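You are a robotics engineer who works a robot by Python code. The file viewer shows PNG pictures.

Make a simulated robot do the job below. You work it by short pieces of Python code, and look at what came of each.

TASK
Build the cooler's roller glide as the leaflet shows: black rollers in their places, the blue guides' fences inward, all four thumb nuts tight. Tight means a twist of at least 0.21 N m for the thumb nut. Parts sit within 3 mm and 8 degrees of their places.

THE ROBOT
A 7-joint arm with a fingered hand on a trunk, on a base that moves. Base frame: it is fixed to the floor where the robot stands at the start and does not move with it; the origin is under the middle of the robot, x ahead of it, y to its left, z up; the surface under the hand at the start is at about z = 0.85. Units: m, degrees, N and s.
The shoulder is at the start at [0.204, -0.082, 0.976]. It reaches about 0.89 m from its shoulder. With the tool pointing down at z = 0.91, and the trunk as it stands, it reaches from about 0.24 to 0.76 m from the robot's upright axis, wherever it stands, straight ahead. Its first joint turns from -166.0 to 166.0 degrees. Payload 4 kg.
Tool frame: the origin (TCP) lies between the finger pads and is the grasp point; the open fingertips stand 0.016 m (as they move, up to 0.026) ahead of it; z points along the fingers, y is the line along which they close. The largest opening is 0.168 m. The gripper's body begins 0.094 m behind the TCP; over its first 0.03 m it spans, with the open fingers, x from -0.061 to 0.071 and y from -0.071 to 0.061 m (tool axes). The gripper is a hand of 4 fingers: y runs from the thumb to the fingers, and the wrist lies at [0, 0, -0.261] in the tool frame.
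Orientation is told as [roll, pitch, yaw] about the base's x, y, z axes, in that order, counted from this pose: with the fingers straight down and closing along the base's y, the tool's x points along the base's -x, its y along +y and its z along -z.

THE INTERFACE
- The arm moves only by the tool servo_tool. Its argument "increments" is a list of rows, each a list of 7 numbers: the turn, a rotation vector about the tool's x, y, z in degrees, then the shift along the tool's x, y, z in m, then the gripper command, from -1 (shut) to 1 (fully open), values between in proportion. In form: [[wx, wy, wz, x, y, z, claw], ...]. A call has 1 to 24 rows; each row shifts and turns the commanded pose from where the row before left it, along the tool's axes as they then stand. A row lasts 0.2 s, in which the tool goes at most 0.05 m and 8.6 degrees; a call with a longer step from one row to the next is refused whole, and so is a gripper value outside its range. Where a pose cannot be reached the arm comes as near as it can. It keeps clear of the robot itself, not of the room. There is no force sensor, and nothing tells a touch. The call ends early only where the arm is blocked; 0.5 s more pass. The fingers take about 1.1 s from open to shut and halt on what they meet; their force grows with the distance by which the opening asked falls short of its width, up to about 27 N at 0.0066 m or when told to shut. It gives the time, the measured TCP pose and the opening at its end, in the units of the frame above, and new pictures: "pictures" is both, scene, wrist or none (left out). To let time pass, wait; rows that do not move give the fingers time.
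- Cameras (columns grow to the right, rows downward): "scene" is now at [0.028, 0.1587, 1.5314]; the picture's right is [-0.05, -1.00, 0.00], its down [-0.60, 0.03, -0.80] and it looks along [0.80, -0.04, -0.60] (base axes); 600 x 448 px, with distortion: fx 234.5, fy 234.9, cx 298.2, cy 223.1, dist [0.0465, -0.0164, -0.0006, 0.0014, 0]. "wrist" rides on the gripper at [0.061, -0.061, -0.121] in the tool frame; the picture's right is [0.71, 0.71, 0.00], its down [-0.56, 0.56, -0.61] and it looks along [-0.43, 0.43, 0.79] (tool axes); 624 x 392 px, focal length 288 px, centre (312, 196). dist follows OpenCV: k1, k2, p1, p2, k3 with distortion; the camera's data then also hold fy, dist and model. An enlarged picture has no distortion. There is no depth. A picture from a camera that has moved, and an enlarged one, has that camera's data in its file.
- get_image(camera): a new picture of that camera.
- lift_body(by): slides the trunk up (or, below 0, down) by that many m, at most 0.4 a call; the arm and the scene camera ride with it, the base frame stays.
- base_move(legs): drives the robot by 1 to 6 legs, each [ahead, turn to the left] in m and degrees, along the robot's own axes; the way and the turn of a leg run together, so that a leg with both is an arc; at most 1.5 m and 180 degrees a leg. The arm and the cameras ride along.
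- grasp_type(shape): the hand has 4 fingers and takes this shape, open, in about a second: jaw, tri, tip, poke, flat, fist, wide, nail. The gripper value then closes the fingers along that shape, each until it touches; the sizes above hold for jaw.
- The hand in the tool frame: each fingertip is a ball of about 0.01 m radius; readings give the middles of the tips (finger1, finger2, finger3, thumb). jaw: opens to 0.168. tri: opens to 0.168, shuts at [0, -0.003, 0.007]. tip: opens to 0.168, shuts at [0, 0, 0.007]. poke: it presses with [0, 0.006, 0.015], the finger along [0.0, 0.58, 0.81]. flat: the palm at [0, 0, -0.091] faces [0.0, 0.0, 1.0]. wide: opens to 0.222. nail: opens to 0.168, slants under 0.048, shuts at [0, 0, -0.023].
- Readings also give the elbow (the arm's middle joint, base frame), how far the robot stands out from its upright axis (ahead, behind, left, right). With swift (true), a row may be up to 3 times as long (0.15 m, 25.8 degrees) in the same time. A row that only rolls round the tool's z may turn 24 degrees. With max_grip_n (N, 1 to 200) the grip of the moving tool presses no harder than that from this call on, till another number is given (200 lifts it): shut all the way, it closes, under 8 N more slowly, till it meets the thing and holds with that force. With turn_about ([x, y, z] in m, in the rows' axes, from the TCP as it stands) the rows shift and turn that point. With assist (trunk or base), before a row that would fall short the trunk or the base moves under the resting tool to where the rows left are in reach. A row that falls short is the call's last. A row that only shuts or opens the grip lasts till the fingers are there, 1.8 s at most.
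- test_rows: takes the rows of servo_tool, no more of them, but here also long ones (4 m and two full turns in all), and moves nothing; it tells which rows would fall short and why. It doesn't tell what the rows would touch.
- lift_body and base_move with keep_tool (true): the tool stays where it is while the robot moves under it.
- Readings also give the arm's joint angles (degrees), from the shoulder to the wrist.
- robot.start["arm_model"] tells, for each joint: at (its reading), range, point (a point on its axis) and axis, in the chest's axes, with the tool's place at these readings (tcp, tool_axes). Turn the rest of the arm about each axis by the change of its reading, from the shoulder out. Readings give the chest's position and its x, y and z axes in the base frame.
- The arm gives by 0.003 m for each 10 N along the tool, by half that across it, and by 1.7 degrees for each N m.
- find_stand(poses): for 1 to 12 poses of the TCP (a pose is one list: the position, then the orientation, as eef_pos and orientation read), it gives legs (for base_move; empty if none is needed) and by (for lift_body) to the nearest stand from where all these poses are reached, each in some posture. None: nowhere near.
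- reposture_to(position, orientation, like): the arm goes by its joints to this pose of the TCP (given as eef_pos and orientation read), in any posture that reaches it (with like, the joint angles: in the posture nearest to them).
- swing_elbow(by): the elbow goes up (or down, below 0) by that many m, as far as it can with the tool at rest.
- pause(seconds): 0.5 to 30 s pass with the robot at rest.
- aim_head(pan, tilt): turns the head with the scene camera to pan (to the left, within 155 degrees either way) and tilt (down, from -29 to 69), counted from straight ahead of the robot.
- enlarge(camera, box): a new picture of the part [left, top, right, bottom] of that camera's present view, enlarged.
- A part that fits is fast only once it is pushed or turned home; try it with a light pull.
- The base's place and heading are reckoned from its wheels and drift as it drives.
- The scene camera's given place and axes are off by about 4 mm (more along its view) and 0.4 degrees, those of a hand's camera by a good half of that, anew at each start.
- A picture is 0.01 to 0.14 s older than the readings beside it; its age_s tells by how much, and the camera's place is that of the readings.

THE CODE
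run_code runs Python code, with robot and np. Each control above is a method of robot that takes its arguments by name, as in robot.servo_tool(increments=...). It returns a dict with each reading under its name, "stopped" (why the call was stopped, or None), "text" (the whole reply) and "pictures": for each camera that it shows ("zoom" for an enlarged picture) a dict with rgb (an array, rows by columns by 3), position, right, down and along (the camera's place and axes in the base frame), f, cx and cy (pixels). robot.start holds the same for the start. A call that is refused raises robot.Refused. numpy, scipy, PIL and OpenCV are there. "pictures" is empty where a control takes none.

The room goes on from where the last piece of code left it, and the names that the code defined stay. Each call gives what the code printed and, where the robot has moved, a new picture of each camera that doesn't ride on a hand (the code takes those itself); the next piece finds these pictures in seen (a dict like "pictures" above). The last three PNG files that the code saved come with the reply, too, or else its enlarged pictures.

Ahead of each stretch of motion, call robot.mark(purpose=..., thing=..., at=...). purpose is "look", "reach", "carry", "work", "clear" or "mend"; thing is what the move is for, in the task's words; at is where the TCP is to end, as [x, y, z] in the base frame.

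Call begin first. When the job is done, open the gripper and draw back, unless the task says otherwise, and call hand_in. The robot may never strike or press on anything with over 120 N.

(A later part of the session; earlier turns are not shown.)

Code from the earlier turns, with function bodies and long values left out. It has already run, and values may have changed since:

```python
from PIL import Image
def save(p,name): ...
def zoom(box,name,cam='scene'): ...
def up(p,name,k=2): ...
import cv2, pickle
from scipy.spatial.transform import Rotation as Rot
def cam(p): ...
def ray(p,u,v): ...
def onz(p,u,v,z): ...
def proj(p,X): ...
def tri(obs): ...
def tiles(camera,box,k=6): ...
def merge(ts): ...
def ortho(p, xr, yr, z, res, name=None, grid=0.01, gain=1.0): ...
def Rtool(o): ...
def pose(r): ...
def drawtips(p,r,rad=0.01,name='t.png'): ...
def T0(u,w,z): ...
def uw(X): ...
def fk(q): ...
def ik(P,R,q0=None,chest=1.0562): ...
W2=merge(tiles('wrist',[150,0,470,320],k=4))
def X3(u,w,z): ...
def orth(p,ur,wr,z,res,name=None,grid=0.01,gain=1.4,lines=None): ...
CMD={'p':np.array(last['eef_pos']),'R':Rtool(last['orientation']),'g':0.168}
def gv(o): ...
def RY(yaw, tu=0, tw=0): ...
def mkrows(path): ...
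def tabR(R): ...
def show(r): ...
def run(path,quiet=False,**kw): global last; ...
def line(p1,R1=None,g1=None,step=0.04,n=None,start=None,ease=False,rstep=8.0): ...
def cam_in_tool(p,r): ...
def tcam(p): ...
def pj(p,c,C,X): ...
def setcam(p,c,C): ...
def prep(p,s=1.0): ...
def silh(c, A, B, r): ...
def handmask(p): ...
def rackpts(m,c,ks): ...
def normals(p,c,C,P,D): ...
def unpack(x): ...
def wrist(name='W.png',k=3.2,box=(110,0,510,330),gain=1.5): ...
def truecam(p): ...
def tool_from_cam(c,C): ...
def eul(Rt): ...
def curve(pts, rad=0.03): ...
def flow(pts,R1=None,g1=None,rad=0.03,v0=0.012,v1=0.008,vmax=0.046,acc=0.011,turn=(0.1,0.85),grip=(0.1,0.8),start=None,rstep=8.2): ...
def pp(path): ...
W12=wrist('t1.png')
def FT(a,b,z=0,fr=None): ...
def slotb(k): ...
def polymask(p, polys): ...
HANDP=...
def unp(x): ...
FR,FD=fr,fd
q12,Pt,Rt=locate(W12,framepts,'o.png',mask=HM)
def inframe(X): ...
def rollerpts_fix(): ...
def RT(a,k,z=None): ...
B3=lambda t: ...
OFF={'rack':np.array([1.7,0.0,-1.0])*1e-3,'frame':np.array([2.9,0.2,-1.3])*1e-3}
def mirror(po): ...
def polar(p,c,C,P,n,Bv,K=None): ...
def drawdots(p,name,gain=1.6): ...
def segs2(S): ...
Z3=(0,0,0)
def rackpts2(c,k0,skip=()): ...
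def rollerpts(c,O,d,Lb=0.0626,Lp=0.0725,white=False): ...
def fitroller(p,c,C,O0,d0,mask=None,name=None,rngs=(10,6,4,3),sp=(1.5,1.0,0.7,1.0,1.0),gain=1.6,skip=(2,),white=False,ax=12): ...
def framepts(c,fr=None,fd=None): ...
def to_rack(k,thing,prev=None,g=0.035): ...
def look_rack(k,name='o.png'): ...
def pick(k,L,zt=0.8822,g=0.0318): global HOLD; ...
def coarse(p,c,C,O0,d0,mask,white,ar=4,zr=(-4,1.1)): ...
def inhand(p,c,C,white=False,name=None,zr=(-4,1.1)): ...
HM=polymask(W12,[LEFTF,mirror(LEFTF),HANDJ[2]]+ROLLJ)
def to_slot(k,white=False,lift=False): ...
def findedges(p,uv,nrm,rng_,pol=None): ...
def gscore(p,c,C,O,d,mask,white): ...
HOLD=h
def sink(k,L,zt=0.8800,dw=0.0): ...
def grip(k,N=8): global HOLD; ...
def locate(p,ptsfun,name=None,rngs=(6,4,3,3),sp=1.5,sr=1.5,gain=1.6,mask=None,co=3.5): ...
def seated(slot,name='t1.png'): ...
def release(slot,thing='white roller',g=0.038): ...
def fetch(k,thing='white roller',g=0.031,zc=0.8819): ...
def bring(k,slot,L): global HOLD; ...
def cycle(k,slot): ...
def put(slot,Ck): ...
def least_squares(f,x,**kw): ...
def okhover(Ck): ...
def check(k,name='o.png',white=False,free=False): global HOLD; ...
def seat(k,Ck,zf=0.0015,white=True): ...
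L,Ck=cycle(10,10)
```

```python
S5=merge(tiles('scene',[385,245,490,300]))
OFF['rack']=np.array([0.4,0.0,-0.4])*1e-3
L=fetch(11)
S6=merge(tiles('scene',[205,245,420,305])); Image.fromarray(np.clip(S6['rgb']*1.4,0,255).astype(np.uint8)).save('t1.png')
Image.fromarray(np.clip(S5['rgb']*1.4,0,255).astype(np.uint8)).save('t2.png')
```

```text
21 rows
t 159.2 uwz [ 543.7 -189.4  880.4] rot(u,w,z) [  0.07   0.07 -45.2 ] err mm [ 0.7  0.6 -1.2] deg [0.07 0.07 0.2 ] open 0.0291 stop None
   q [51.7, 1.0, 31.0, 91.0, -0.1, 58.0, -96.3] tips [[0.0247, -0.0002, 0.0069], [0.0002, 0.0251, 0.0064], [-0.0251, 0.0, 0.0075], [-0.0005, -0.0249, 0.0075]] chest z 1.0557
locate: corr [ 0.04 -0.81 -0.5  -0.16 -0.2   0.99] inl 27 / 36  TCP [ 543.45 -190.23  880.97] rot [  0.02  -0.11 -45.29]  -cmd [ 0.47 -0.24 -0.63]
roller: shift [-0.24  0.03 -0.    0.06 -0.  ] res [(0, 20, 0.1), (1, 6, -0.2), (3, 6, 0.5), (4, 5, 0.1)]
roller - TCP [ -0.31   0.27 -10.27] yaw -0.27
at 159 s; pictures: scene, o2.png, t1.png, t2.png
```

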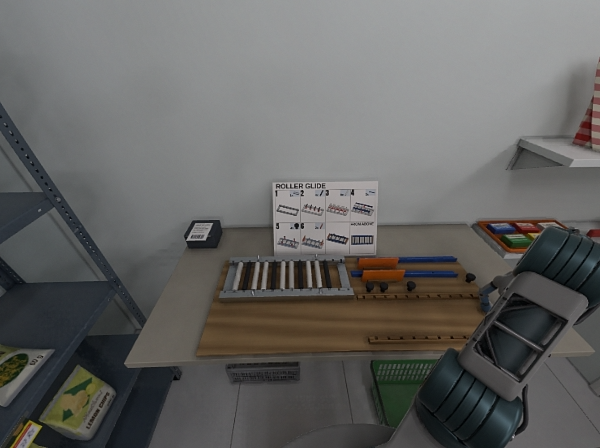

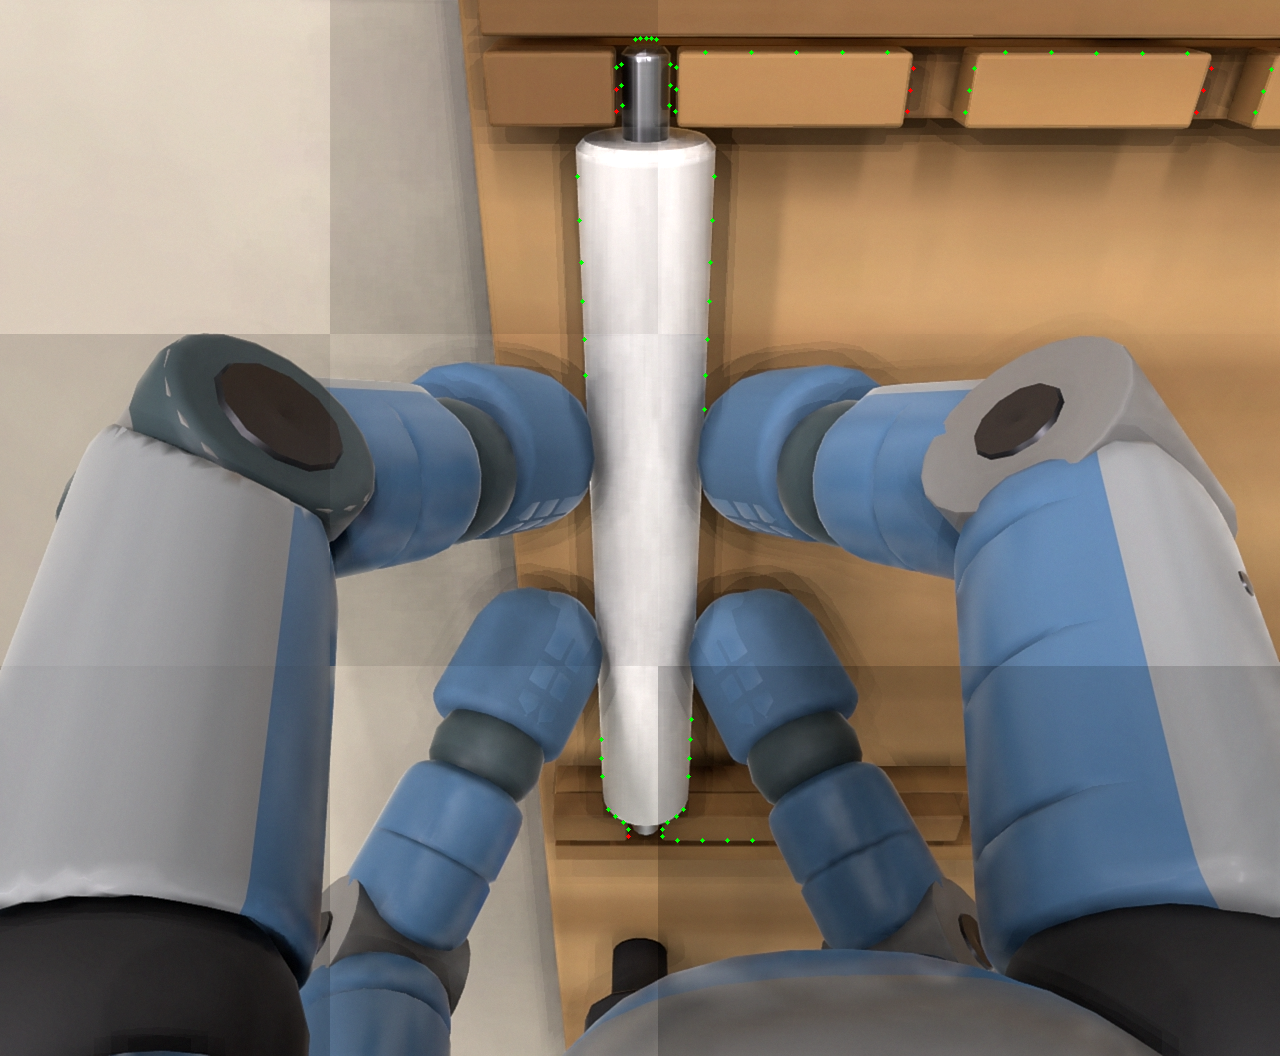

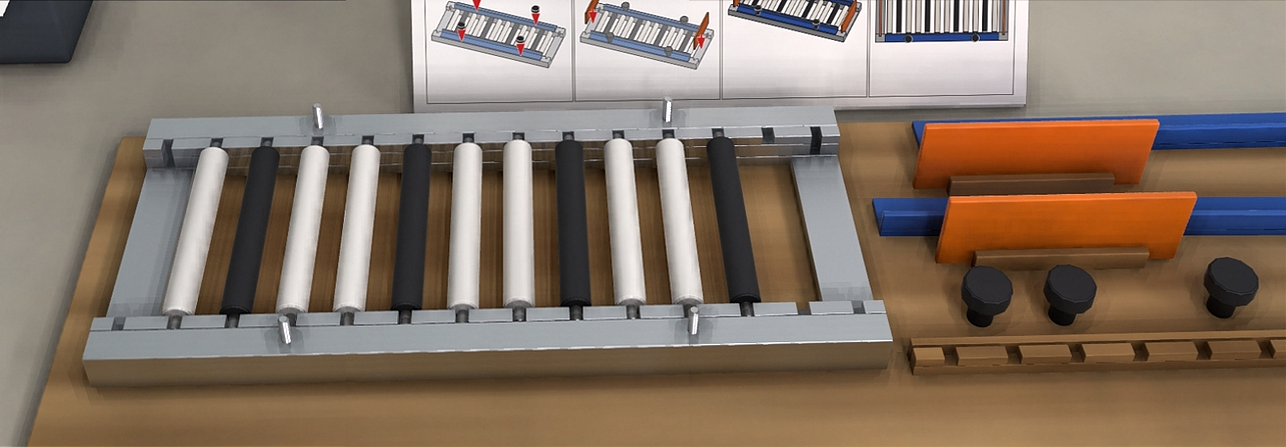

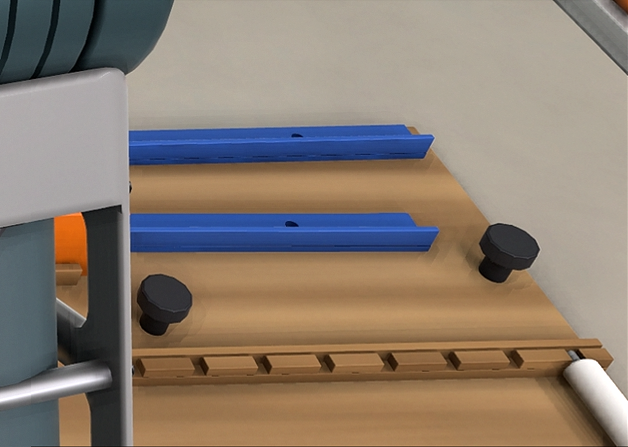

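```python
S7=merge(tiles('scene',[205,245,485,305]))
OFF['frame']=np.array([2.9,0.6,-1.4])*1e-3
Ck=bring(11,12,L)
if okhover(Ck): e=put(12,Ck)
```

```text
t 160.0 uwz [ 543.8 -189.4  880.1] rot(u,w,z) [  0.07   0.07 -45.2 ] err mm [ 0.8  0.6 -1.5] deg [0.07 0.07 0.2 ] open 0.0258 stop None
   q [51.7, 1.0, 31.0, 91.0, -0.1, 58.0, -96.2] tips [[0.0219, -0.0001, 0.0067], [0.0, 0.0229, 0.0063], [-0.0221, -0.0005, 0.0065], [0.0002, -0.022, 0.0064]] chest z 1.0557
t 164.2 uwz [704.7 280.8 904. ] rot(u,w,z) [  0.     0.14 -45.3 ] err mm [ 1.5  1.6 -1.2] deg [0.   0.14 0.17] open 0.0256 stop None
   q [7.8, -10.6, 17.2, 107.2, 0.0, 55.6, -40.8] tips [[0.0219, -0.0001, 0.0067], [-0.0002, 0.022, 0.0064], [-0.0215, 0.0002, 0.006], [0.0002, -0.022, 0.0064]] chest z 1.0557
locate: corr [ 0.23 -0.17 -0.37 -0.39  0.38  1.11] inl 45 / 46  TCP [706.1  279.92 903.26] rot [  0.01  -0.02 -45.22]  -cmd [ 2.92  0.76 -1.99]
roller: shift [ 0.    0.05  0.   -0.24 -0.  ] res [(0, 16, 0.0), (1, 5, 0.0)]
coarse [5.11 0.   0.5 ]
roller: shift [-0.04  0.03  0.    0.02 -0.03] res [(0, 16, 0.3), (1, 6, -0.1), (2, 8, -0.3), (3, 5, 0.1), (4, 5, 2.2)]
in hand [ 0.47  0.38 -9.97] [ 1.     -0.0054 -0.0022]
roller vs slot (a,b,z) [-0.02  0.24  6.72] near b,z [0.25 6.87] far b,z [0.24 6.57]
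t 165.0 uwz [705.6 278.5 897.9] rot(u,w,z) [  0.     0.14 -45.3 ] err mm [ 2.4 -0.5 -1.8] deg [0.   0.14 0.17] open 0.0256 stop None
   q [7.9, -10.6, 17.7, 107.6, 0.0, 54.7, -40.9] tips [[0.0221, 0.0, 0.0064], [-0.0002, 0.022, 0.0064], [-0.0215, 0.0002, 0.006], [0.0002, -0.022, 0.0064]] chest z 1.0557
locate: corr [ 1.89  0.34 -0.66 -0.42  0.03  1.21] inl 47 / 48  TCP [705.95 279.05 898.14] rot [  0.03  -0.06 -45.25]  -cmd [ 2.76  0.08 -1.59]
roller: shift [ 0.   -0.06  0.    0.   -0.  ] res [(0, 16, 0.0), (1, 6, 0.0)]
coarse [4.64 0.   0.5 ]
roller: shift [-0.02  0.03 -0.37  0.03 -0.05] res [(0, 16, 0.2), (1, 6, 0.0), (2, 8, -0.2), (3, 4, 0.5), (4, 5, 2.2)]
in hand [ 0.46  0.35 -9.83] [ 1.     -0.0053 -0.0021]
roller vs slot (a,b,z) [-0.17 -0.65  1.73] near b,z [-0.65  1.88] far b,z [-0.65  1.58]
t 166.3 uwz [705.  278.8 898.9] rot(u,w,z) [  0.07   0.07 -45.3 ] err mm [ 1.8 -0.2 -0.8] deg [0.07 0.07 0.17] open 0.0367 stop None
   q [7.9, -10.5, 17.6, 107.6, 0.0, 54.8, -40.9] tips [[0.0259, 0.0008, 0.0061], [-0.0001, 0.0277, 0.0064], [-0.0266, 0.0002, 0.0072], [0.0005, -0.0266, 0.007]] chest z 1.0558
locate: corr [ 1.3  -0.48 -0.99 -0.4  -0.15 -0.82] inl 44 / 46  TCP [706.   277.91 899.59] rot [ -0.03  -0.12 -45.28]  -cmd [ 2.81 -1.06 -0.14]
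roller: shift [ 0.    0.32  0.   -0.2  -0.  ] res [(0, 15, 0.3), (1, 6, -0.5)]
coarse [ 4.8  0.5 -1. ]
roller: shift [ 0.16  0.09  0.22  0.   -0.17] res [(0, 13, 1.0), (1, 6, 0.1), (2, 6, 0.1), (3, 6, 0.0), (4, 5, 0.2)]
after release [ 0.65  0.41 -5.48] [ 1.     -0.0085 -0.0027]
at 166 s; pictures: scene, o.png, t1.png
```

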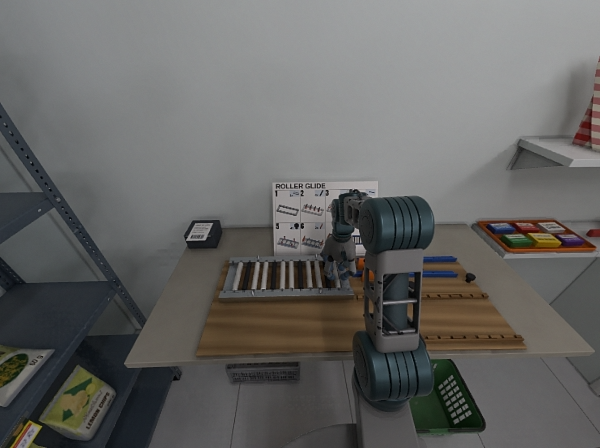

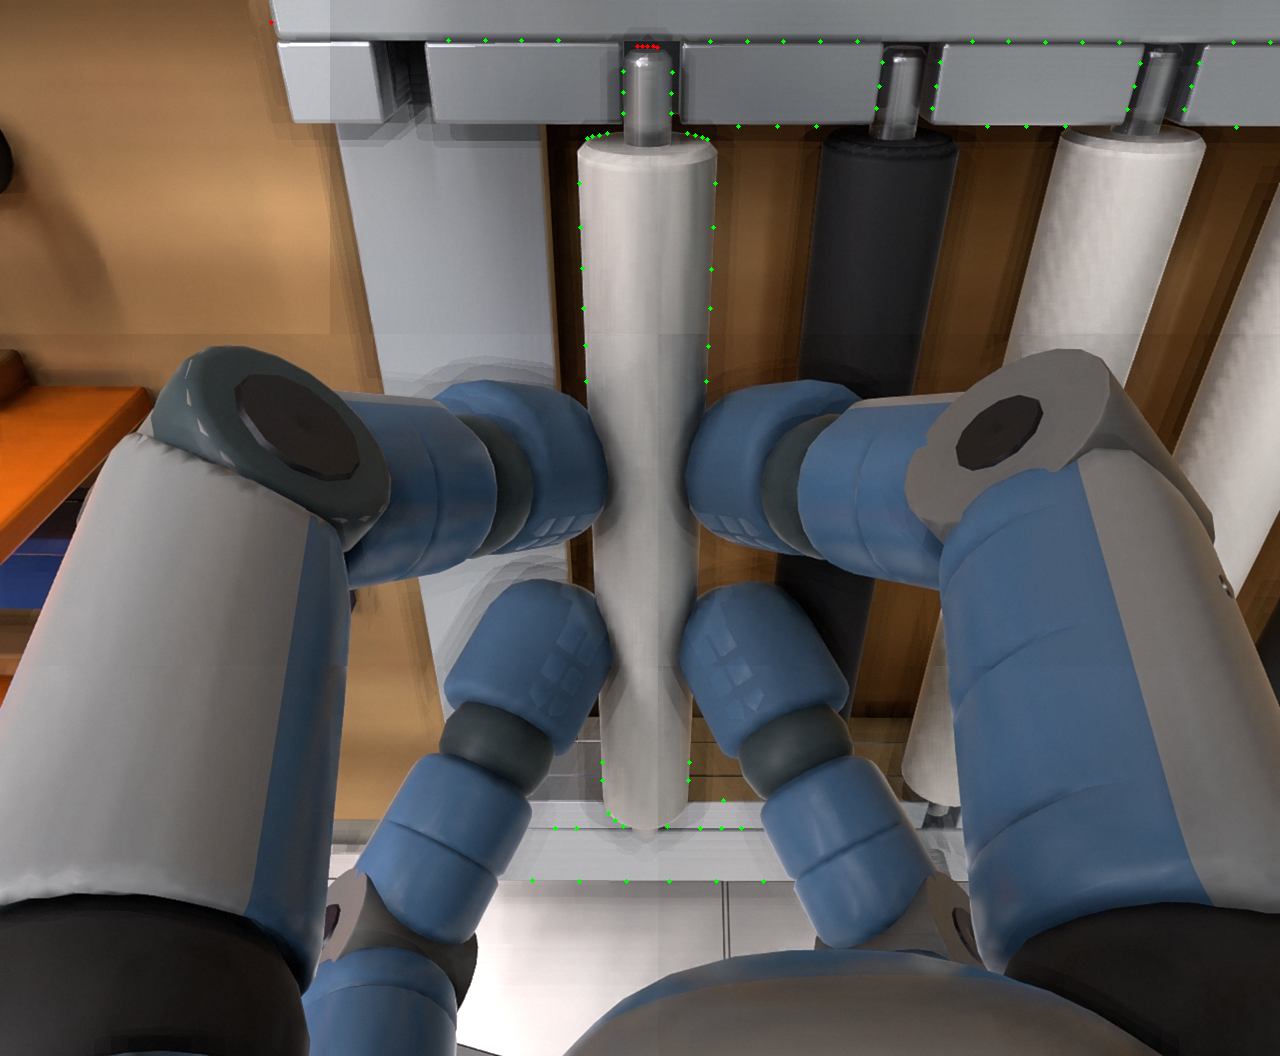

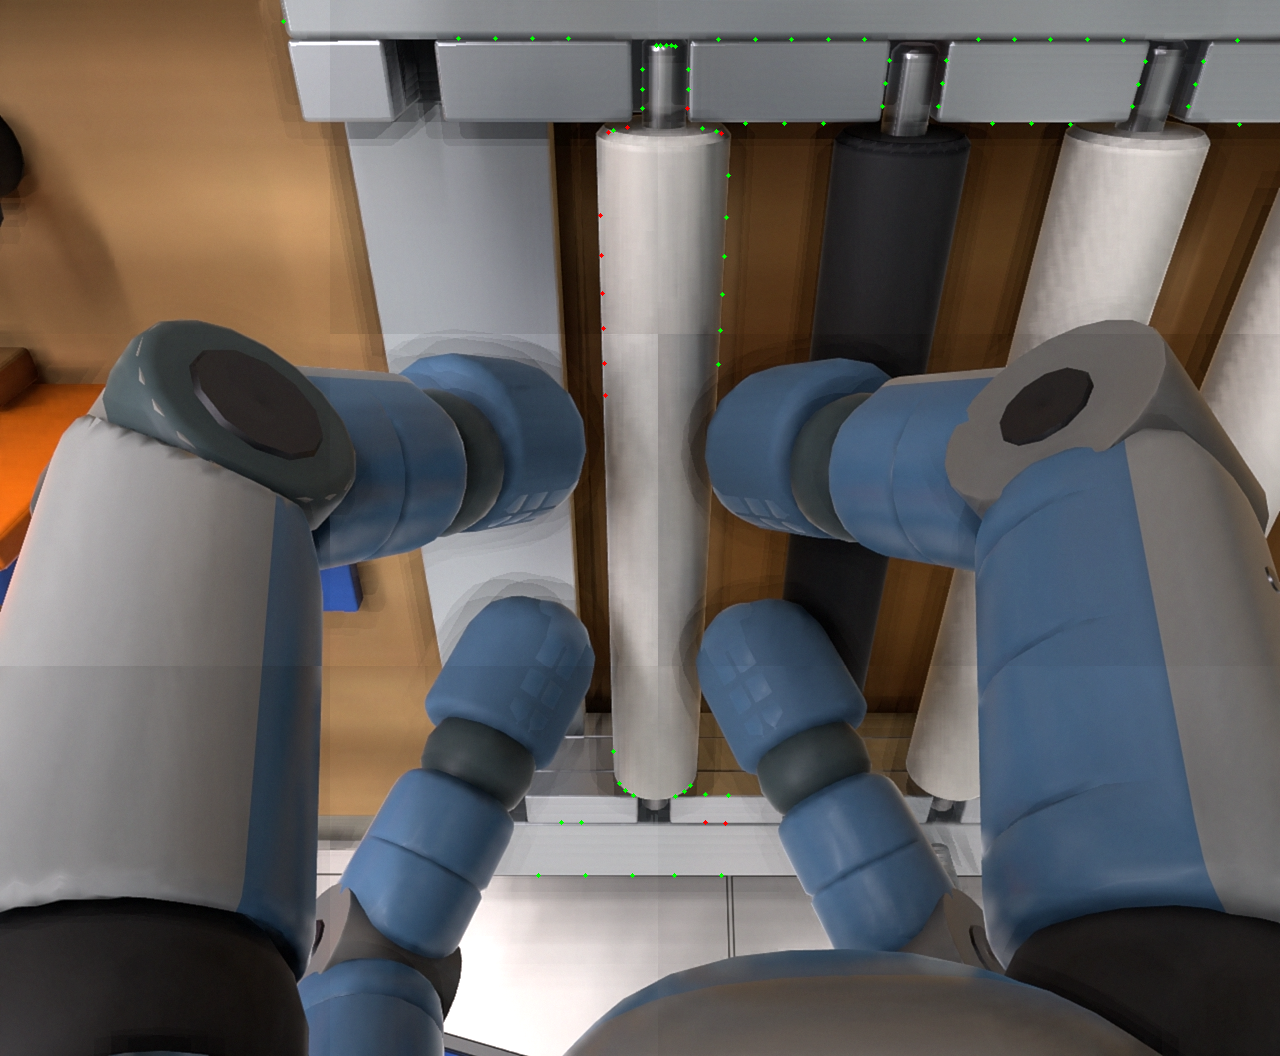

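```python
def both(c):
    a=framepts(c); b=rackpts2(c,5)
    return np.vstack([a[0],b[0]]),np.vstack([a[1],b[1]]),np.r_[a[2],b[2]],np.vstack([np.zeros_like(a[0]),b[3]])
q7s,_,_=locate(S7,both,'o.png',sp=6,sr=8,co=8,rngs=(6,4,3,3,2.5),gain=1.4)
q2,_,_=locate(W2,framepts,None)
orth(q7s,(0.62,0.81),(-0.22,0.24),0.858,0.0003,'t1.png',grid=0.02)
orth(q2,(0.62,0.81),(-0.02,0.24),0.858,0.0002,'t2.png',grid=0.01,gain=1.8)
```

```text
locate: corr [ -6.15   5.79  -8.72  -6.78 -20.93  -8.84] inl 386 / 442  TCP [ 255.8   432.51 1441.99] rot [-138.49  -86.78   -3.12]  -cmd [-447.4   153.53  542.26]
locate: corr [ 0.27  0.57 -0.19  0.05 -0.29  0.23] inl 250 / 260  TCP [ 610.97  112.88 1095.37] rot [-0.02 -0.07  1.16]  -cmd [ -92.23 -166.1   195.64]
at 166 s; pictures: o.png, t1.png, t2.png
```

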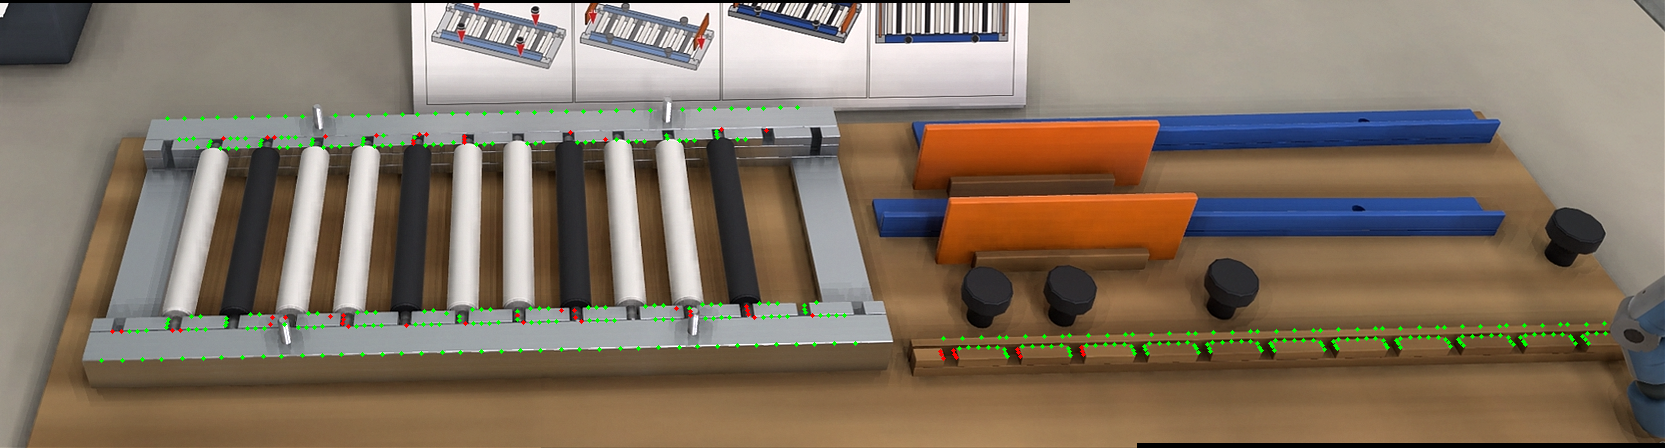

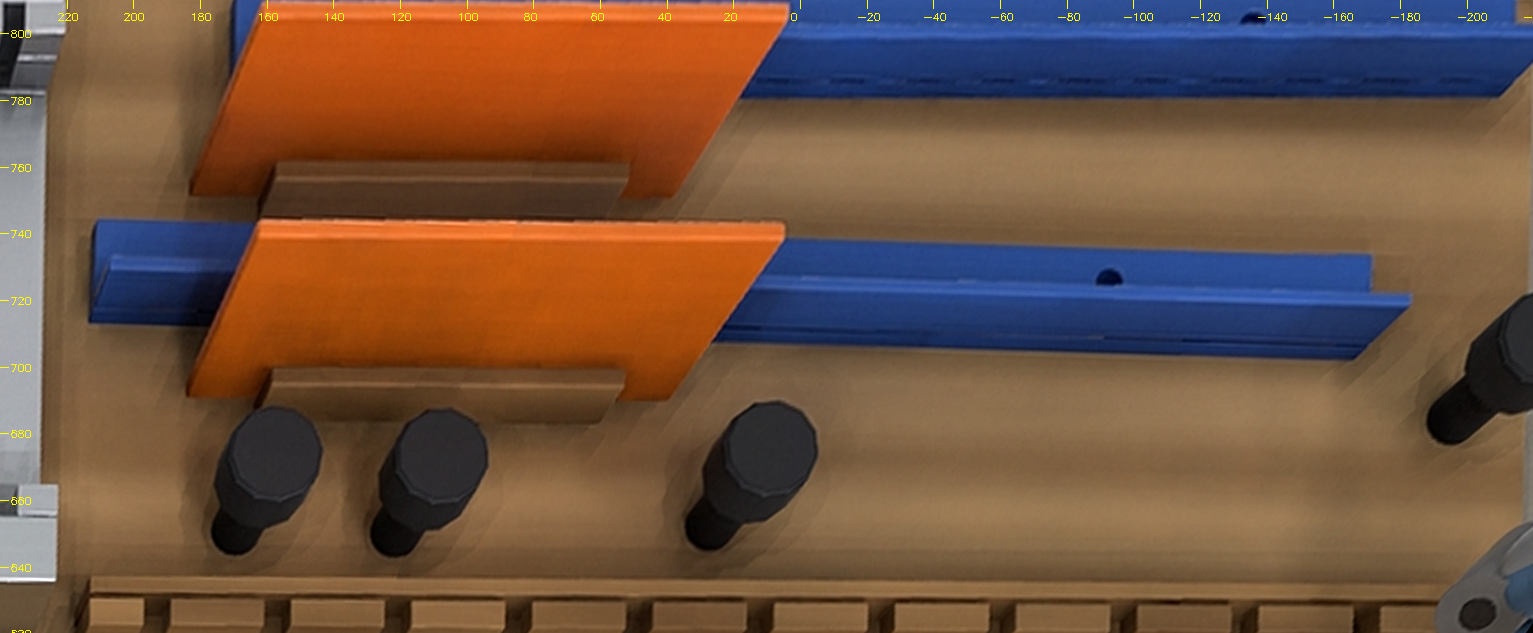

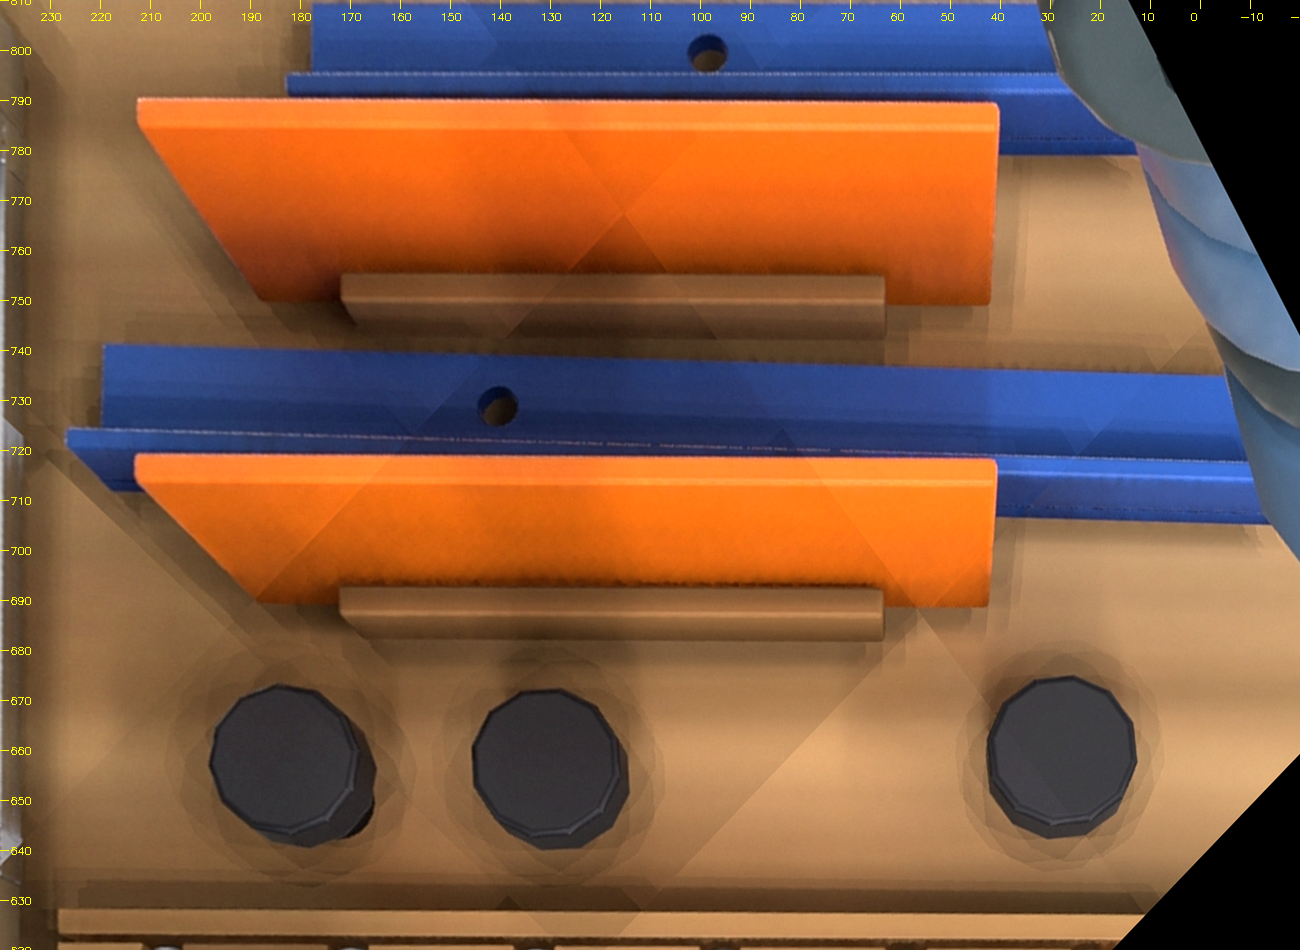

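```python
def pnp(p,cor,sp=5,sr=7):
    c0,C0=tcam(p)
    cc=lambda x:(c0+x[:3]*1e-3,Rot.from_rotvec(x[3:]*1e-3).as_matrix()@C0)
    X=np.array([a for a,b in cor]); uv=np.array([b for a,b in cor],float)
    s=least_squares(lambda x:np.r_[(pj(p,*cc(x),X)-uv).ravel(),x[:3]/sp,x[3:]/sr],np.zeros(6)); print(s.x,np.round(s.fun[:-6],1)); return setcam(p,*cc(s.x))
cor=[(FT(-.0924,.2221),(83,360)),(FT(-.0924,-.2221),(893,341)),(FT(.0924,.2221),(150,119)),(FT(.0924,-.2221),(834,106)),(np.array([.6246,.2200,.8745]),(909,338))]
s7=pnp(S7,cor)
_tc=truecam; truecam=tcam
q7s,_,_=locate(s7,both,'o.png',sp=3,sr=4,co=0,rngs=(3,3,2.5),gain=1.4)
truecam=_tc
SC=tcam(q7s); print(SC[0]-tcam(S7)[0])
a=orth(q7s,(0.62,0.82),(-0.23,0.24),0.858,0.0003,'t1.png',grid=0.02)
```

```text
[-3.6771  0.7984  8.4294  1.7909 -2.9231 -2.1773] [-1.2 -0.1 -0.4  0.4  1.5 -0.2 -2.  -0.5  2.   0.2]
locate: corr [-0.14  1.87 -0.68 -2.09 -0.83 -0.97] inl 526 / 532  TCP [ 256.82  430.42 1457.03] rot [-130.91  -87.64    4.04]  -cmd [-446.38  151.45  557.3 ]
[-0.0038  0.0027  0.0077]
at 166 s; pictures: o.png, t1.png
```

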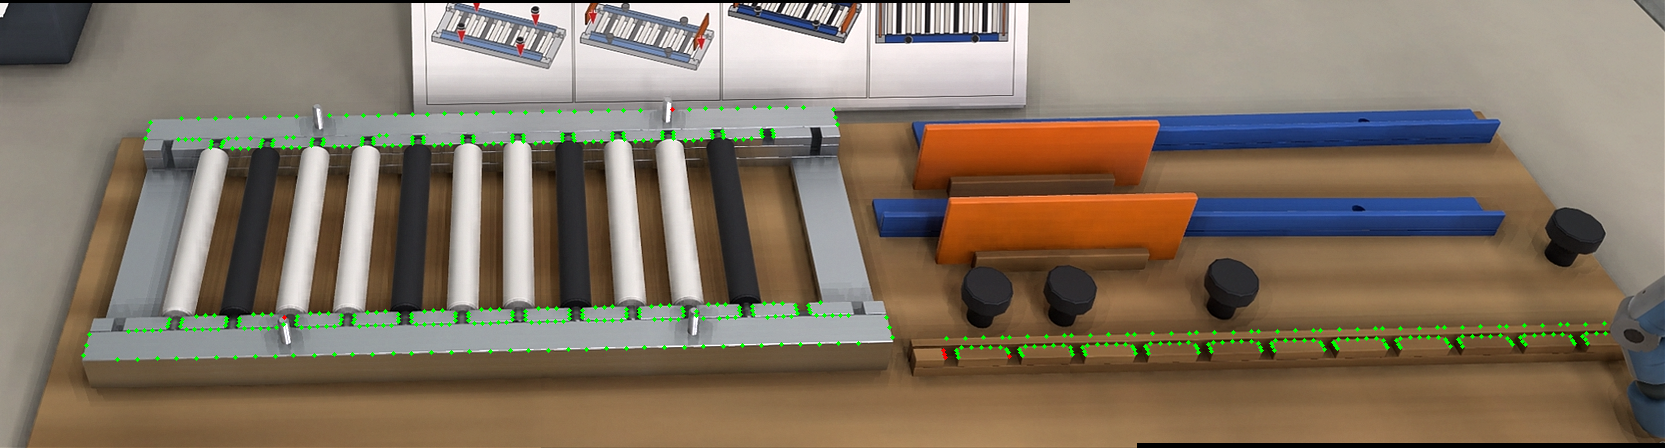

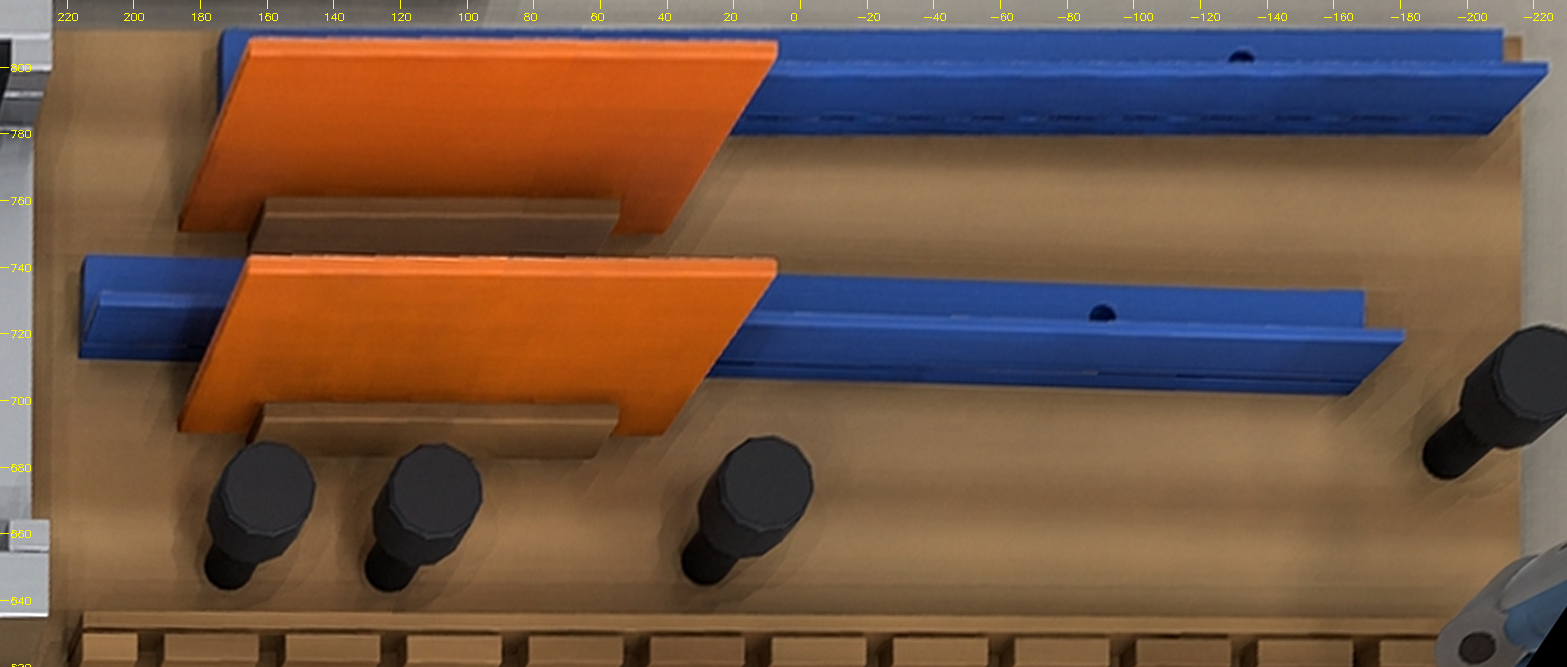

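```python
def tri2(obs):
    A=np.zeros((3,3));b=np.zeros(3);L=[]
    for p,u,w,z in obs:
        c=tcam(p)[0]*1000; d=np.array([u,w,z])-c; d/=np.linalg.norm(d); M=np.eye(3)-np.outer(d,d); A+=M; b+=M@c; L.append((c,d))
    X=np.linalg.solve(A,b); return X,round(float(np.linalg.norm(np.cross(X-L[0][0],L[0][1]))*2),2)
for k,(a,b) in {'np_bl':((690.5,186.7),(689.5,188.5)),'np_br':((689.8,41.3),(688.8,42.5)),'np_tl_back':((743.7,165),(719.2,213)),'np_tr_back':((742.6,6.8),(718.3,41)),'fp_bl':((750.7,186.5),(749.9,188)),'fp_tl_back':((809,165),(790.5,212.6)),'fp_tr_back':((807.8,6.8),(789.5,40.3)),
  'gn_flange_farleft':((743.5,214.7),(741.2,219.5)),'gn_fence_top_back_left':((733,209.8),(724.3,226.8)),'gn_bot_left':((713,216.5),(712,217)),'gf_flange_farleft':((811.5,173),(809.7,178)),
  'nut1':((674.3,159.2),(658.6,183.3)),'nut2':((673.7,109.3),(658.1,131)),'nut3':((676,9.7),(660.3,27.6))}.items():
    print(k,*tri2([(q7s,*a,858),(q2,*b,858)]))
a=orth(q12,(0.70,0.76),(0.19,0.235),0.864,0.0001,'t1.png',grid=0.005,gain=2)
orth(q2,(0.60,0.82),(0.225,0.42),FR[3],0.0002,'t2.png',grid=0.01,gain=1.6)
```

```text
np_bl [688.5614 187.5729 860.3941] 0.03
np_br [687.9691  42.5668 860.2157] 0.04
np_tl_back [692.6752 187.4097 914.836 ] 0.21
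np_tr_back [691.6481  42.5879 915.072 ] 0.11
fp_bl [748.8019 187.2381 860.0477] 0.07
fp_tl_back [752.9611 187.2543 914.4044] 0.19
fp_tr_back [752.1777  42.0115 914.1862] 0.04
gn_flange_farleft [738.0019 216.6563 864.0976] 0.06
gn_fence_top_back_left [714.3684 216.6529 878.9357] 0.35
gn_bot_left [711.8546 216.7394 858.9483] 0.56
gf_flange_farleft [804.7917 175.5935 864.7719] 0.04
nut1 [649.2987 171.8083 889.3601] 0.21
nut2 [648.8865 124.1156 889.1772] 0.19
nut3 [650.5108  29.6811 890.0632] 0.08
at 166 s; pictures: t1.png, t2.png
```

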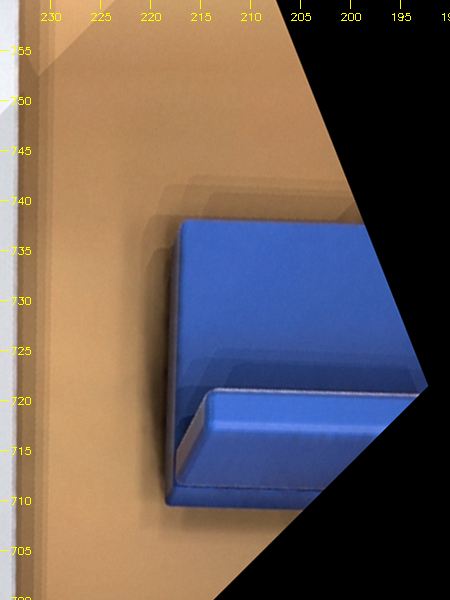

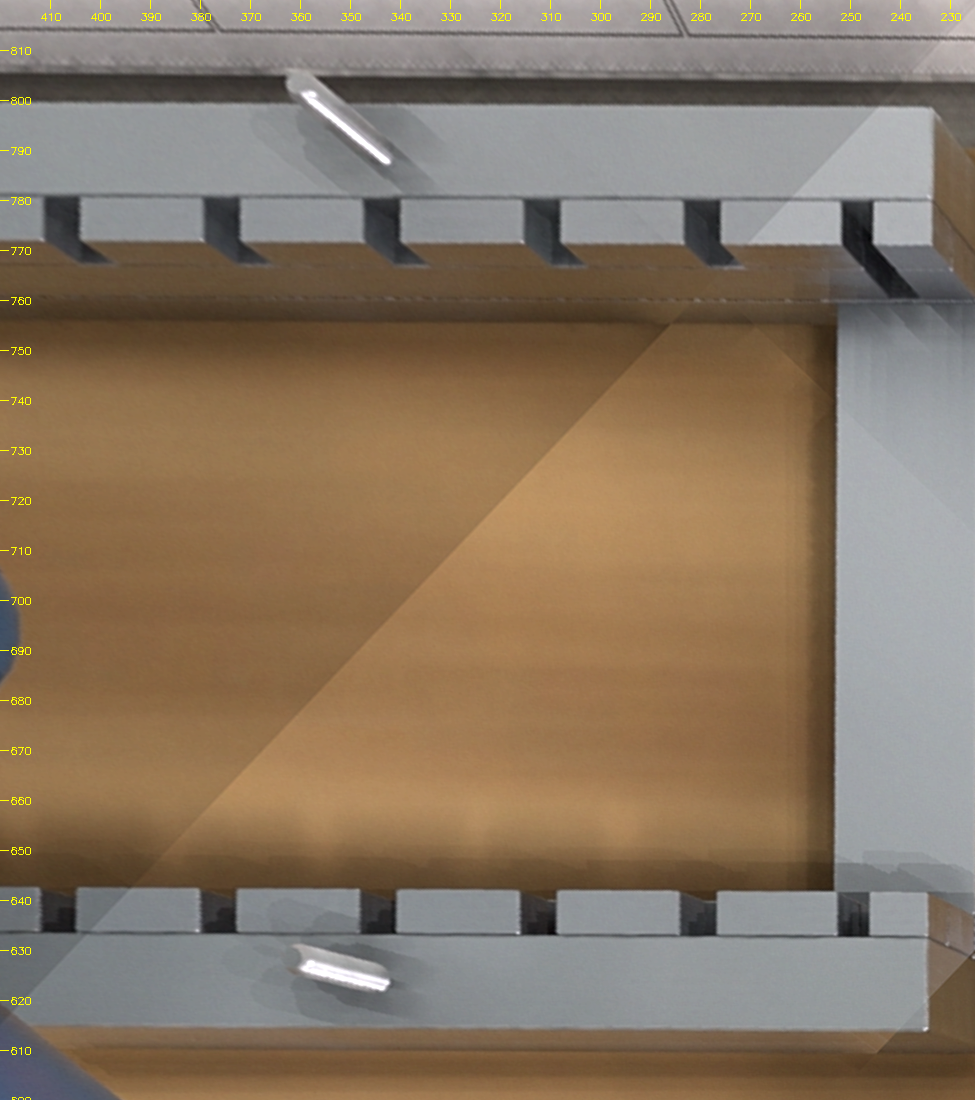

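```python
robot.mark(purpose='reach',thing='blue guide',at=[float(v) for v in X3(0.7075,-0.006,0.881)])
tgt=B3(np.array([0.7075,-0.006,0.905])-[0.0018,0.0002,-0.001]); c0=CMD['p'].copy(); c0[2]=0.958; c1=tgt.copy(); c1[2]=0.958
path=flow([c0,c1,tgt],RY(-136.3),0.023,turn=(0.12,0.85),grip=(0.33,0.331)); pp(path)
print(robot.test_rows(increments=mkrows(path))['text'])
r=run(path,max_grip_n=20)
G1=wrist('t1.png')
```

```text
16 rows
[[703. 703. 703. 703. 704. 704. 704. 705. 705. 705. 705. 706. 706. 706. 706. 706.]
 [279. 279. 276. 253. 219. 184. 149. 114.  79.  48.  21.   1.  -6.  -6.  -6.  -6.]
 [908. 923. 944. 958. 958. 958. 958. 958. 958. 958. 958. 950. 933. 920. 911. 906.]]
every row is in reach
fingertips at the last pose, as now bent (base frame): [[0.719, -0.101, 0.899], [0.712, -0.138, 0.899], [0.675, -0.132, 0.898], [0.682, -0.094, 0.898]]
t 170.0 uwz [707.9  -6.6 905.4] rot(u,w,z) [  -0.07   -0.07 -136.2 ] err mm [ 2.2 -0.4 -0.6] deg [-0.07 -0.07  0.1 ] open 0.0229 stop None
   q [19.2, 13.3, 31.5, 84.9, -0.3, 63.5, 15.2] tips [[0.0211, -0.0003, 0.0077], [-0.0002, 0.0206, 0.0059], [-0.0205, -0.0005, 0.0073], [0.0001, -0.022, 0.0068]] chest z 1.0557
at 170 s; pictures: scene, t1.png
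```

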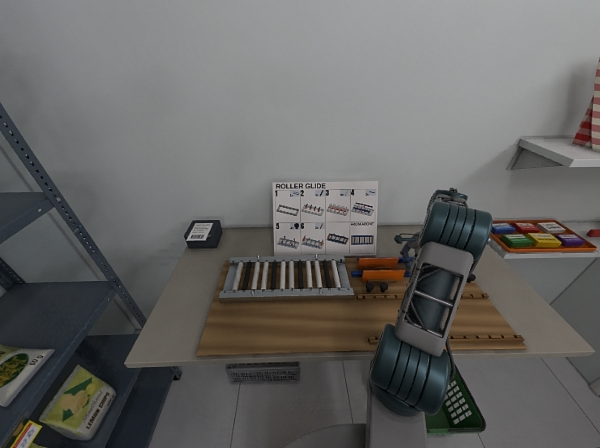

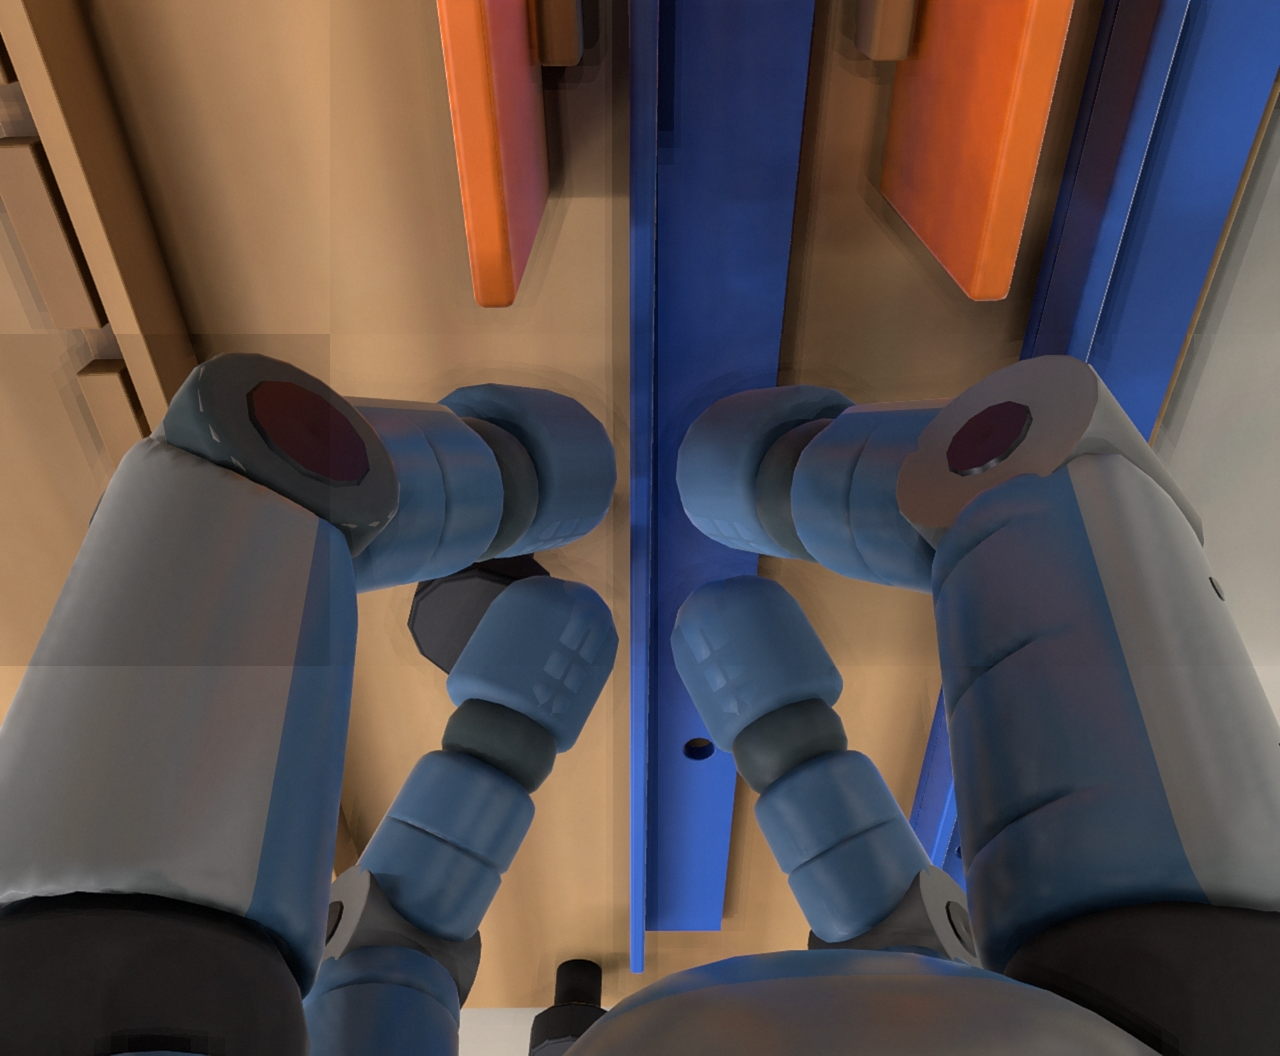

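```python
GD=dict(xo=-0.017,xb=-0.0137,xf=0.010,t=0.004,h=0.019,L=0.190,hy=0.112,hr=0.0038)
def guidelocal(c,gd=None,xs=None):
    g=GD if gd is None else gd; S=[]; L=g['L']-.006
    # c: camera in guide axes
    S.append(((g['xo'],-L,g['h']),(g['xo'],L,g['h']),60,1 if c[0]>g['xo'] else 0,Z3))
    if c[0]<g['xo']-0.004: S.append(((g['xo'],-L,0),(g['xo'],L,0),60,1,Z3))
    S.append(((g['xb'],-L,g['h']),(g['xb'],L,g['h']),60,0,Z3))
    zf=g['t'] if c[0]<g['xf'] else 0
    S.append(((g['xf'],-L,zf),(g['xf'],L,zf),60,1,Z3))
    for e in (1,-1):
        z=g['t'] if c[1]*e<g['L'] else 0
        S.append(((g['xb']+.009,e*g['L'],z),(g['xf']-.003,e*g['L'],z),6,1,Z3))
    P,D,K,Bv=segs2(S); P=list(P);D=list(D);K=list(K);Bv=list(Bv); T=[0]*len(P)
    for e in (1,-1):
        for a in np.linspace(0,2*np.pi,14,endpoint=False):
            n=np.array([np.cos(a),np.sin(a),0]); P.append(np.array([0,e*g['hy'],g['t']])+g['hr']*n); D.append(np.array([-n[1],n[0],0])); K.append(0); Bv.append(np.zeros(3)); T.append(1)
    return np.array(P),np.array(D),np.array(K),np.array(T)
def fitbody(views,local,O0,R0,sp,rngs=(10,6,4,3),names=None,dims=None,gain=1.6):
    # views: (picture with true camera, mask); local(c,gd) gives edge points in the body's axes
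    nd=len(dims[1]) if dims else 0; x=np.zeros(6+nd); sp=np.r_[sp,[0.7]*nd]
    def un(x):
        gd=None
        if dims: gd=dict(dims[0]); [gd.__setitem__(k,gd[k]+x[6+i]*1e-3) for i,k in enumerate(dims[1])]
        return O0+x[:3]*1e-3,Rot.from_rotvec(np.radians(x[3:6])).as_matrix()@R0,gd
    for rng_ in rngs:
        O,R,gd=un(x); obs=[]
        for p,mk in views:
            c,C=tcam(p); cl=R.T@(c-O); P,D,K,T=local(cl,gd); P=O+P@R.T; D=D@R.T
            uv,n=normals(p,c,C,P,D); H,Wd=p['rgb'].shape[:2]; v=(uv[:,0]>0)&(uv[:,0]<Wd)&(uv[:,1]>0)&(uv[:,1]<H)&(((P-c)@C)[:,2]>0.02)
            rr=rng_ if p['f']<1300 else max(2.5,rng_*.5)
            e,ok,b=findedges(p,uv[v],n[v],rr,K[v])
            if mk: ok&=mk(uv[v])
            obs.append((p,c,C,cl,np.where(v)[0][ok],e[ok],n[v][ok]))
        sg=max(.7,rng_/4)
        def rs(x):
            O,R,gd=un(x); return [((pj(p,c,C,O+local(cl,gd)[0][i]@R.T)-e)*n).sum(1) for p,c,C,cl,i,e,n in obs]
        def f(x):
            d=np.concatenate(rs(x))/sg; return np.r_[np.sign(d)*np.sqrt(np.log1p(d*d))*0.7,x/sp]
        s=least_squares(f,x,max_nfev=25); x=s.x
    O,R,gd=un(x); res=rs(x)
    print('fit: shift',np.round(x,2),'sd',np.round(np.sqrt(np.diag(np.linalg.inv(s.jac.T@s.jac)))[:6],2),'inl',[(int((np.abs(r_)<1.3).sum()),len(r_)) for r_ in res])
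    if names:
        for (p,c,C,cl,i,e,n),r_,nm in zip(obs,res,names):
            if nm:
                o=dict(p); o['dots']=list(p.get('dots',[]))[:0]+[(a,abs(b)<1.3) for a,b in zip(pj(p,c,C,O+local(cl,gd)[0][i]@R.T),r_)]; drawdots(o,nm,gain)
    return (O,R,gd) if dims else (O,R)
def bluemask(p,mk=None):
    im=p['rgb'].astype(int); bl=((im[...,2]>1.6*im[...,0]+8)&(im[...,2]>1.35*im[...,1])).astype(np.uint8); bl=cv2.dilate(bl,np.ones((9,9),np.uint8))
    og=((im[...,0]>2.2*im[...,2]+20)&(im[...,0]>1.7*im[...,1])).astype(np.uint8); og=cv2.dilate(og,np.ones((9,9),np.uint8))
    def f(uv):
        i=np.clip(np.round(uv).astype(int),0,[im.shape[1]-1,im.shape[0]-1]); ok=(bl[i[:,1],i[:,0]]>0)&(og[i[:,1],i[:,0]]==0)
        return ok&mk(uv) if mk else ok
    return f
LEFTG=[(-900,1500),(-900,800),(40,540),(130,390),(200,335),(500,368),(610,400),(630,470),(630,660),(560,800),(490,960),(600,990),(650,985),(650,1500)]
HG=polymask(W12,[LEFTG,mirror(LEFTG),[(600,985),(700,945),(1000,940),(1000,1500),(600,1500)]])
g1=setcam(G1,*truecam(G1))
Rz=lambda a:Rot.from_rotvec([0,0,np.radians(a)]).as_matrix()
O0=np.array([.7235,.0264,.860]); R0=Rz(-1.27)
O,R,gd=fitbody([(q7s,bluemask(q7s)),(q2,bluemask(q2)),(q12,bluemask(q12,polymask(W12,HANDP)))],guidelocal,O0,R0,[2,2,.3,.02,.02,1],rngs=(5,4,3,3),names=['o.png','o2.png',None],dims=(GD,['xo','xb','xf','t','h','L','hy','hr']))
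print(O*1000,Rot.from_matrix(R).as_rotvec(degrees=True),{k:round(v*1000,2) for k,v in gd.items()})
```

```text
fit: shift [-1.11  0.15  0.01  0.   -0.   -0.4   0.06  0.79  0.08  0.46 -0.78  0.02  0.42 -0.09] sd [0.19 0.16 0.19 0.02 0.02 0.02] inl [(159, 160), (99, 102), (12, 13)]
[722.3864  26.5472 860.0144] [ 0.0045 -0.0002 -1.6687] {'xo': np.float64(-16.94), 'xb': np.float64(-12.91), 'xf': np.float64(10.08), 't': np.float64(4.46), 'h': np.float64(18.22), 'L': np.float64(190.02), 'hy': np.float64(112.42), 'hr': np.float64(3.71)}
at 170 s; pictures: o.png, o2.png
```

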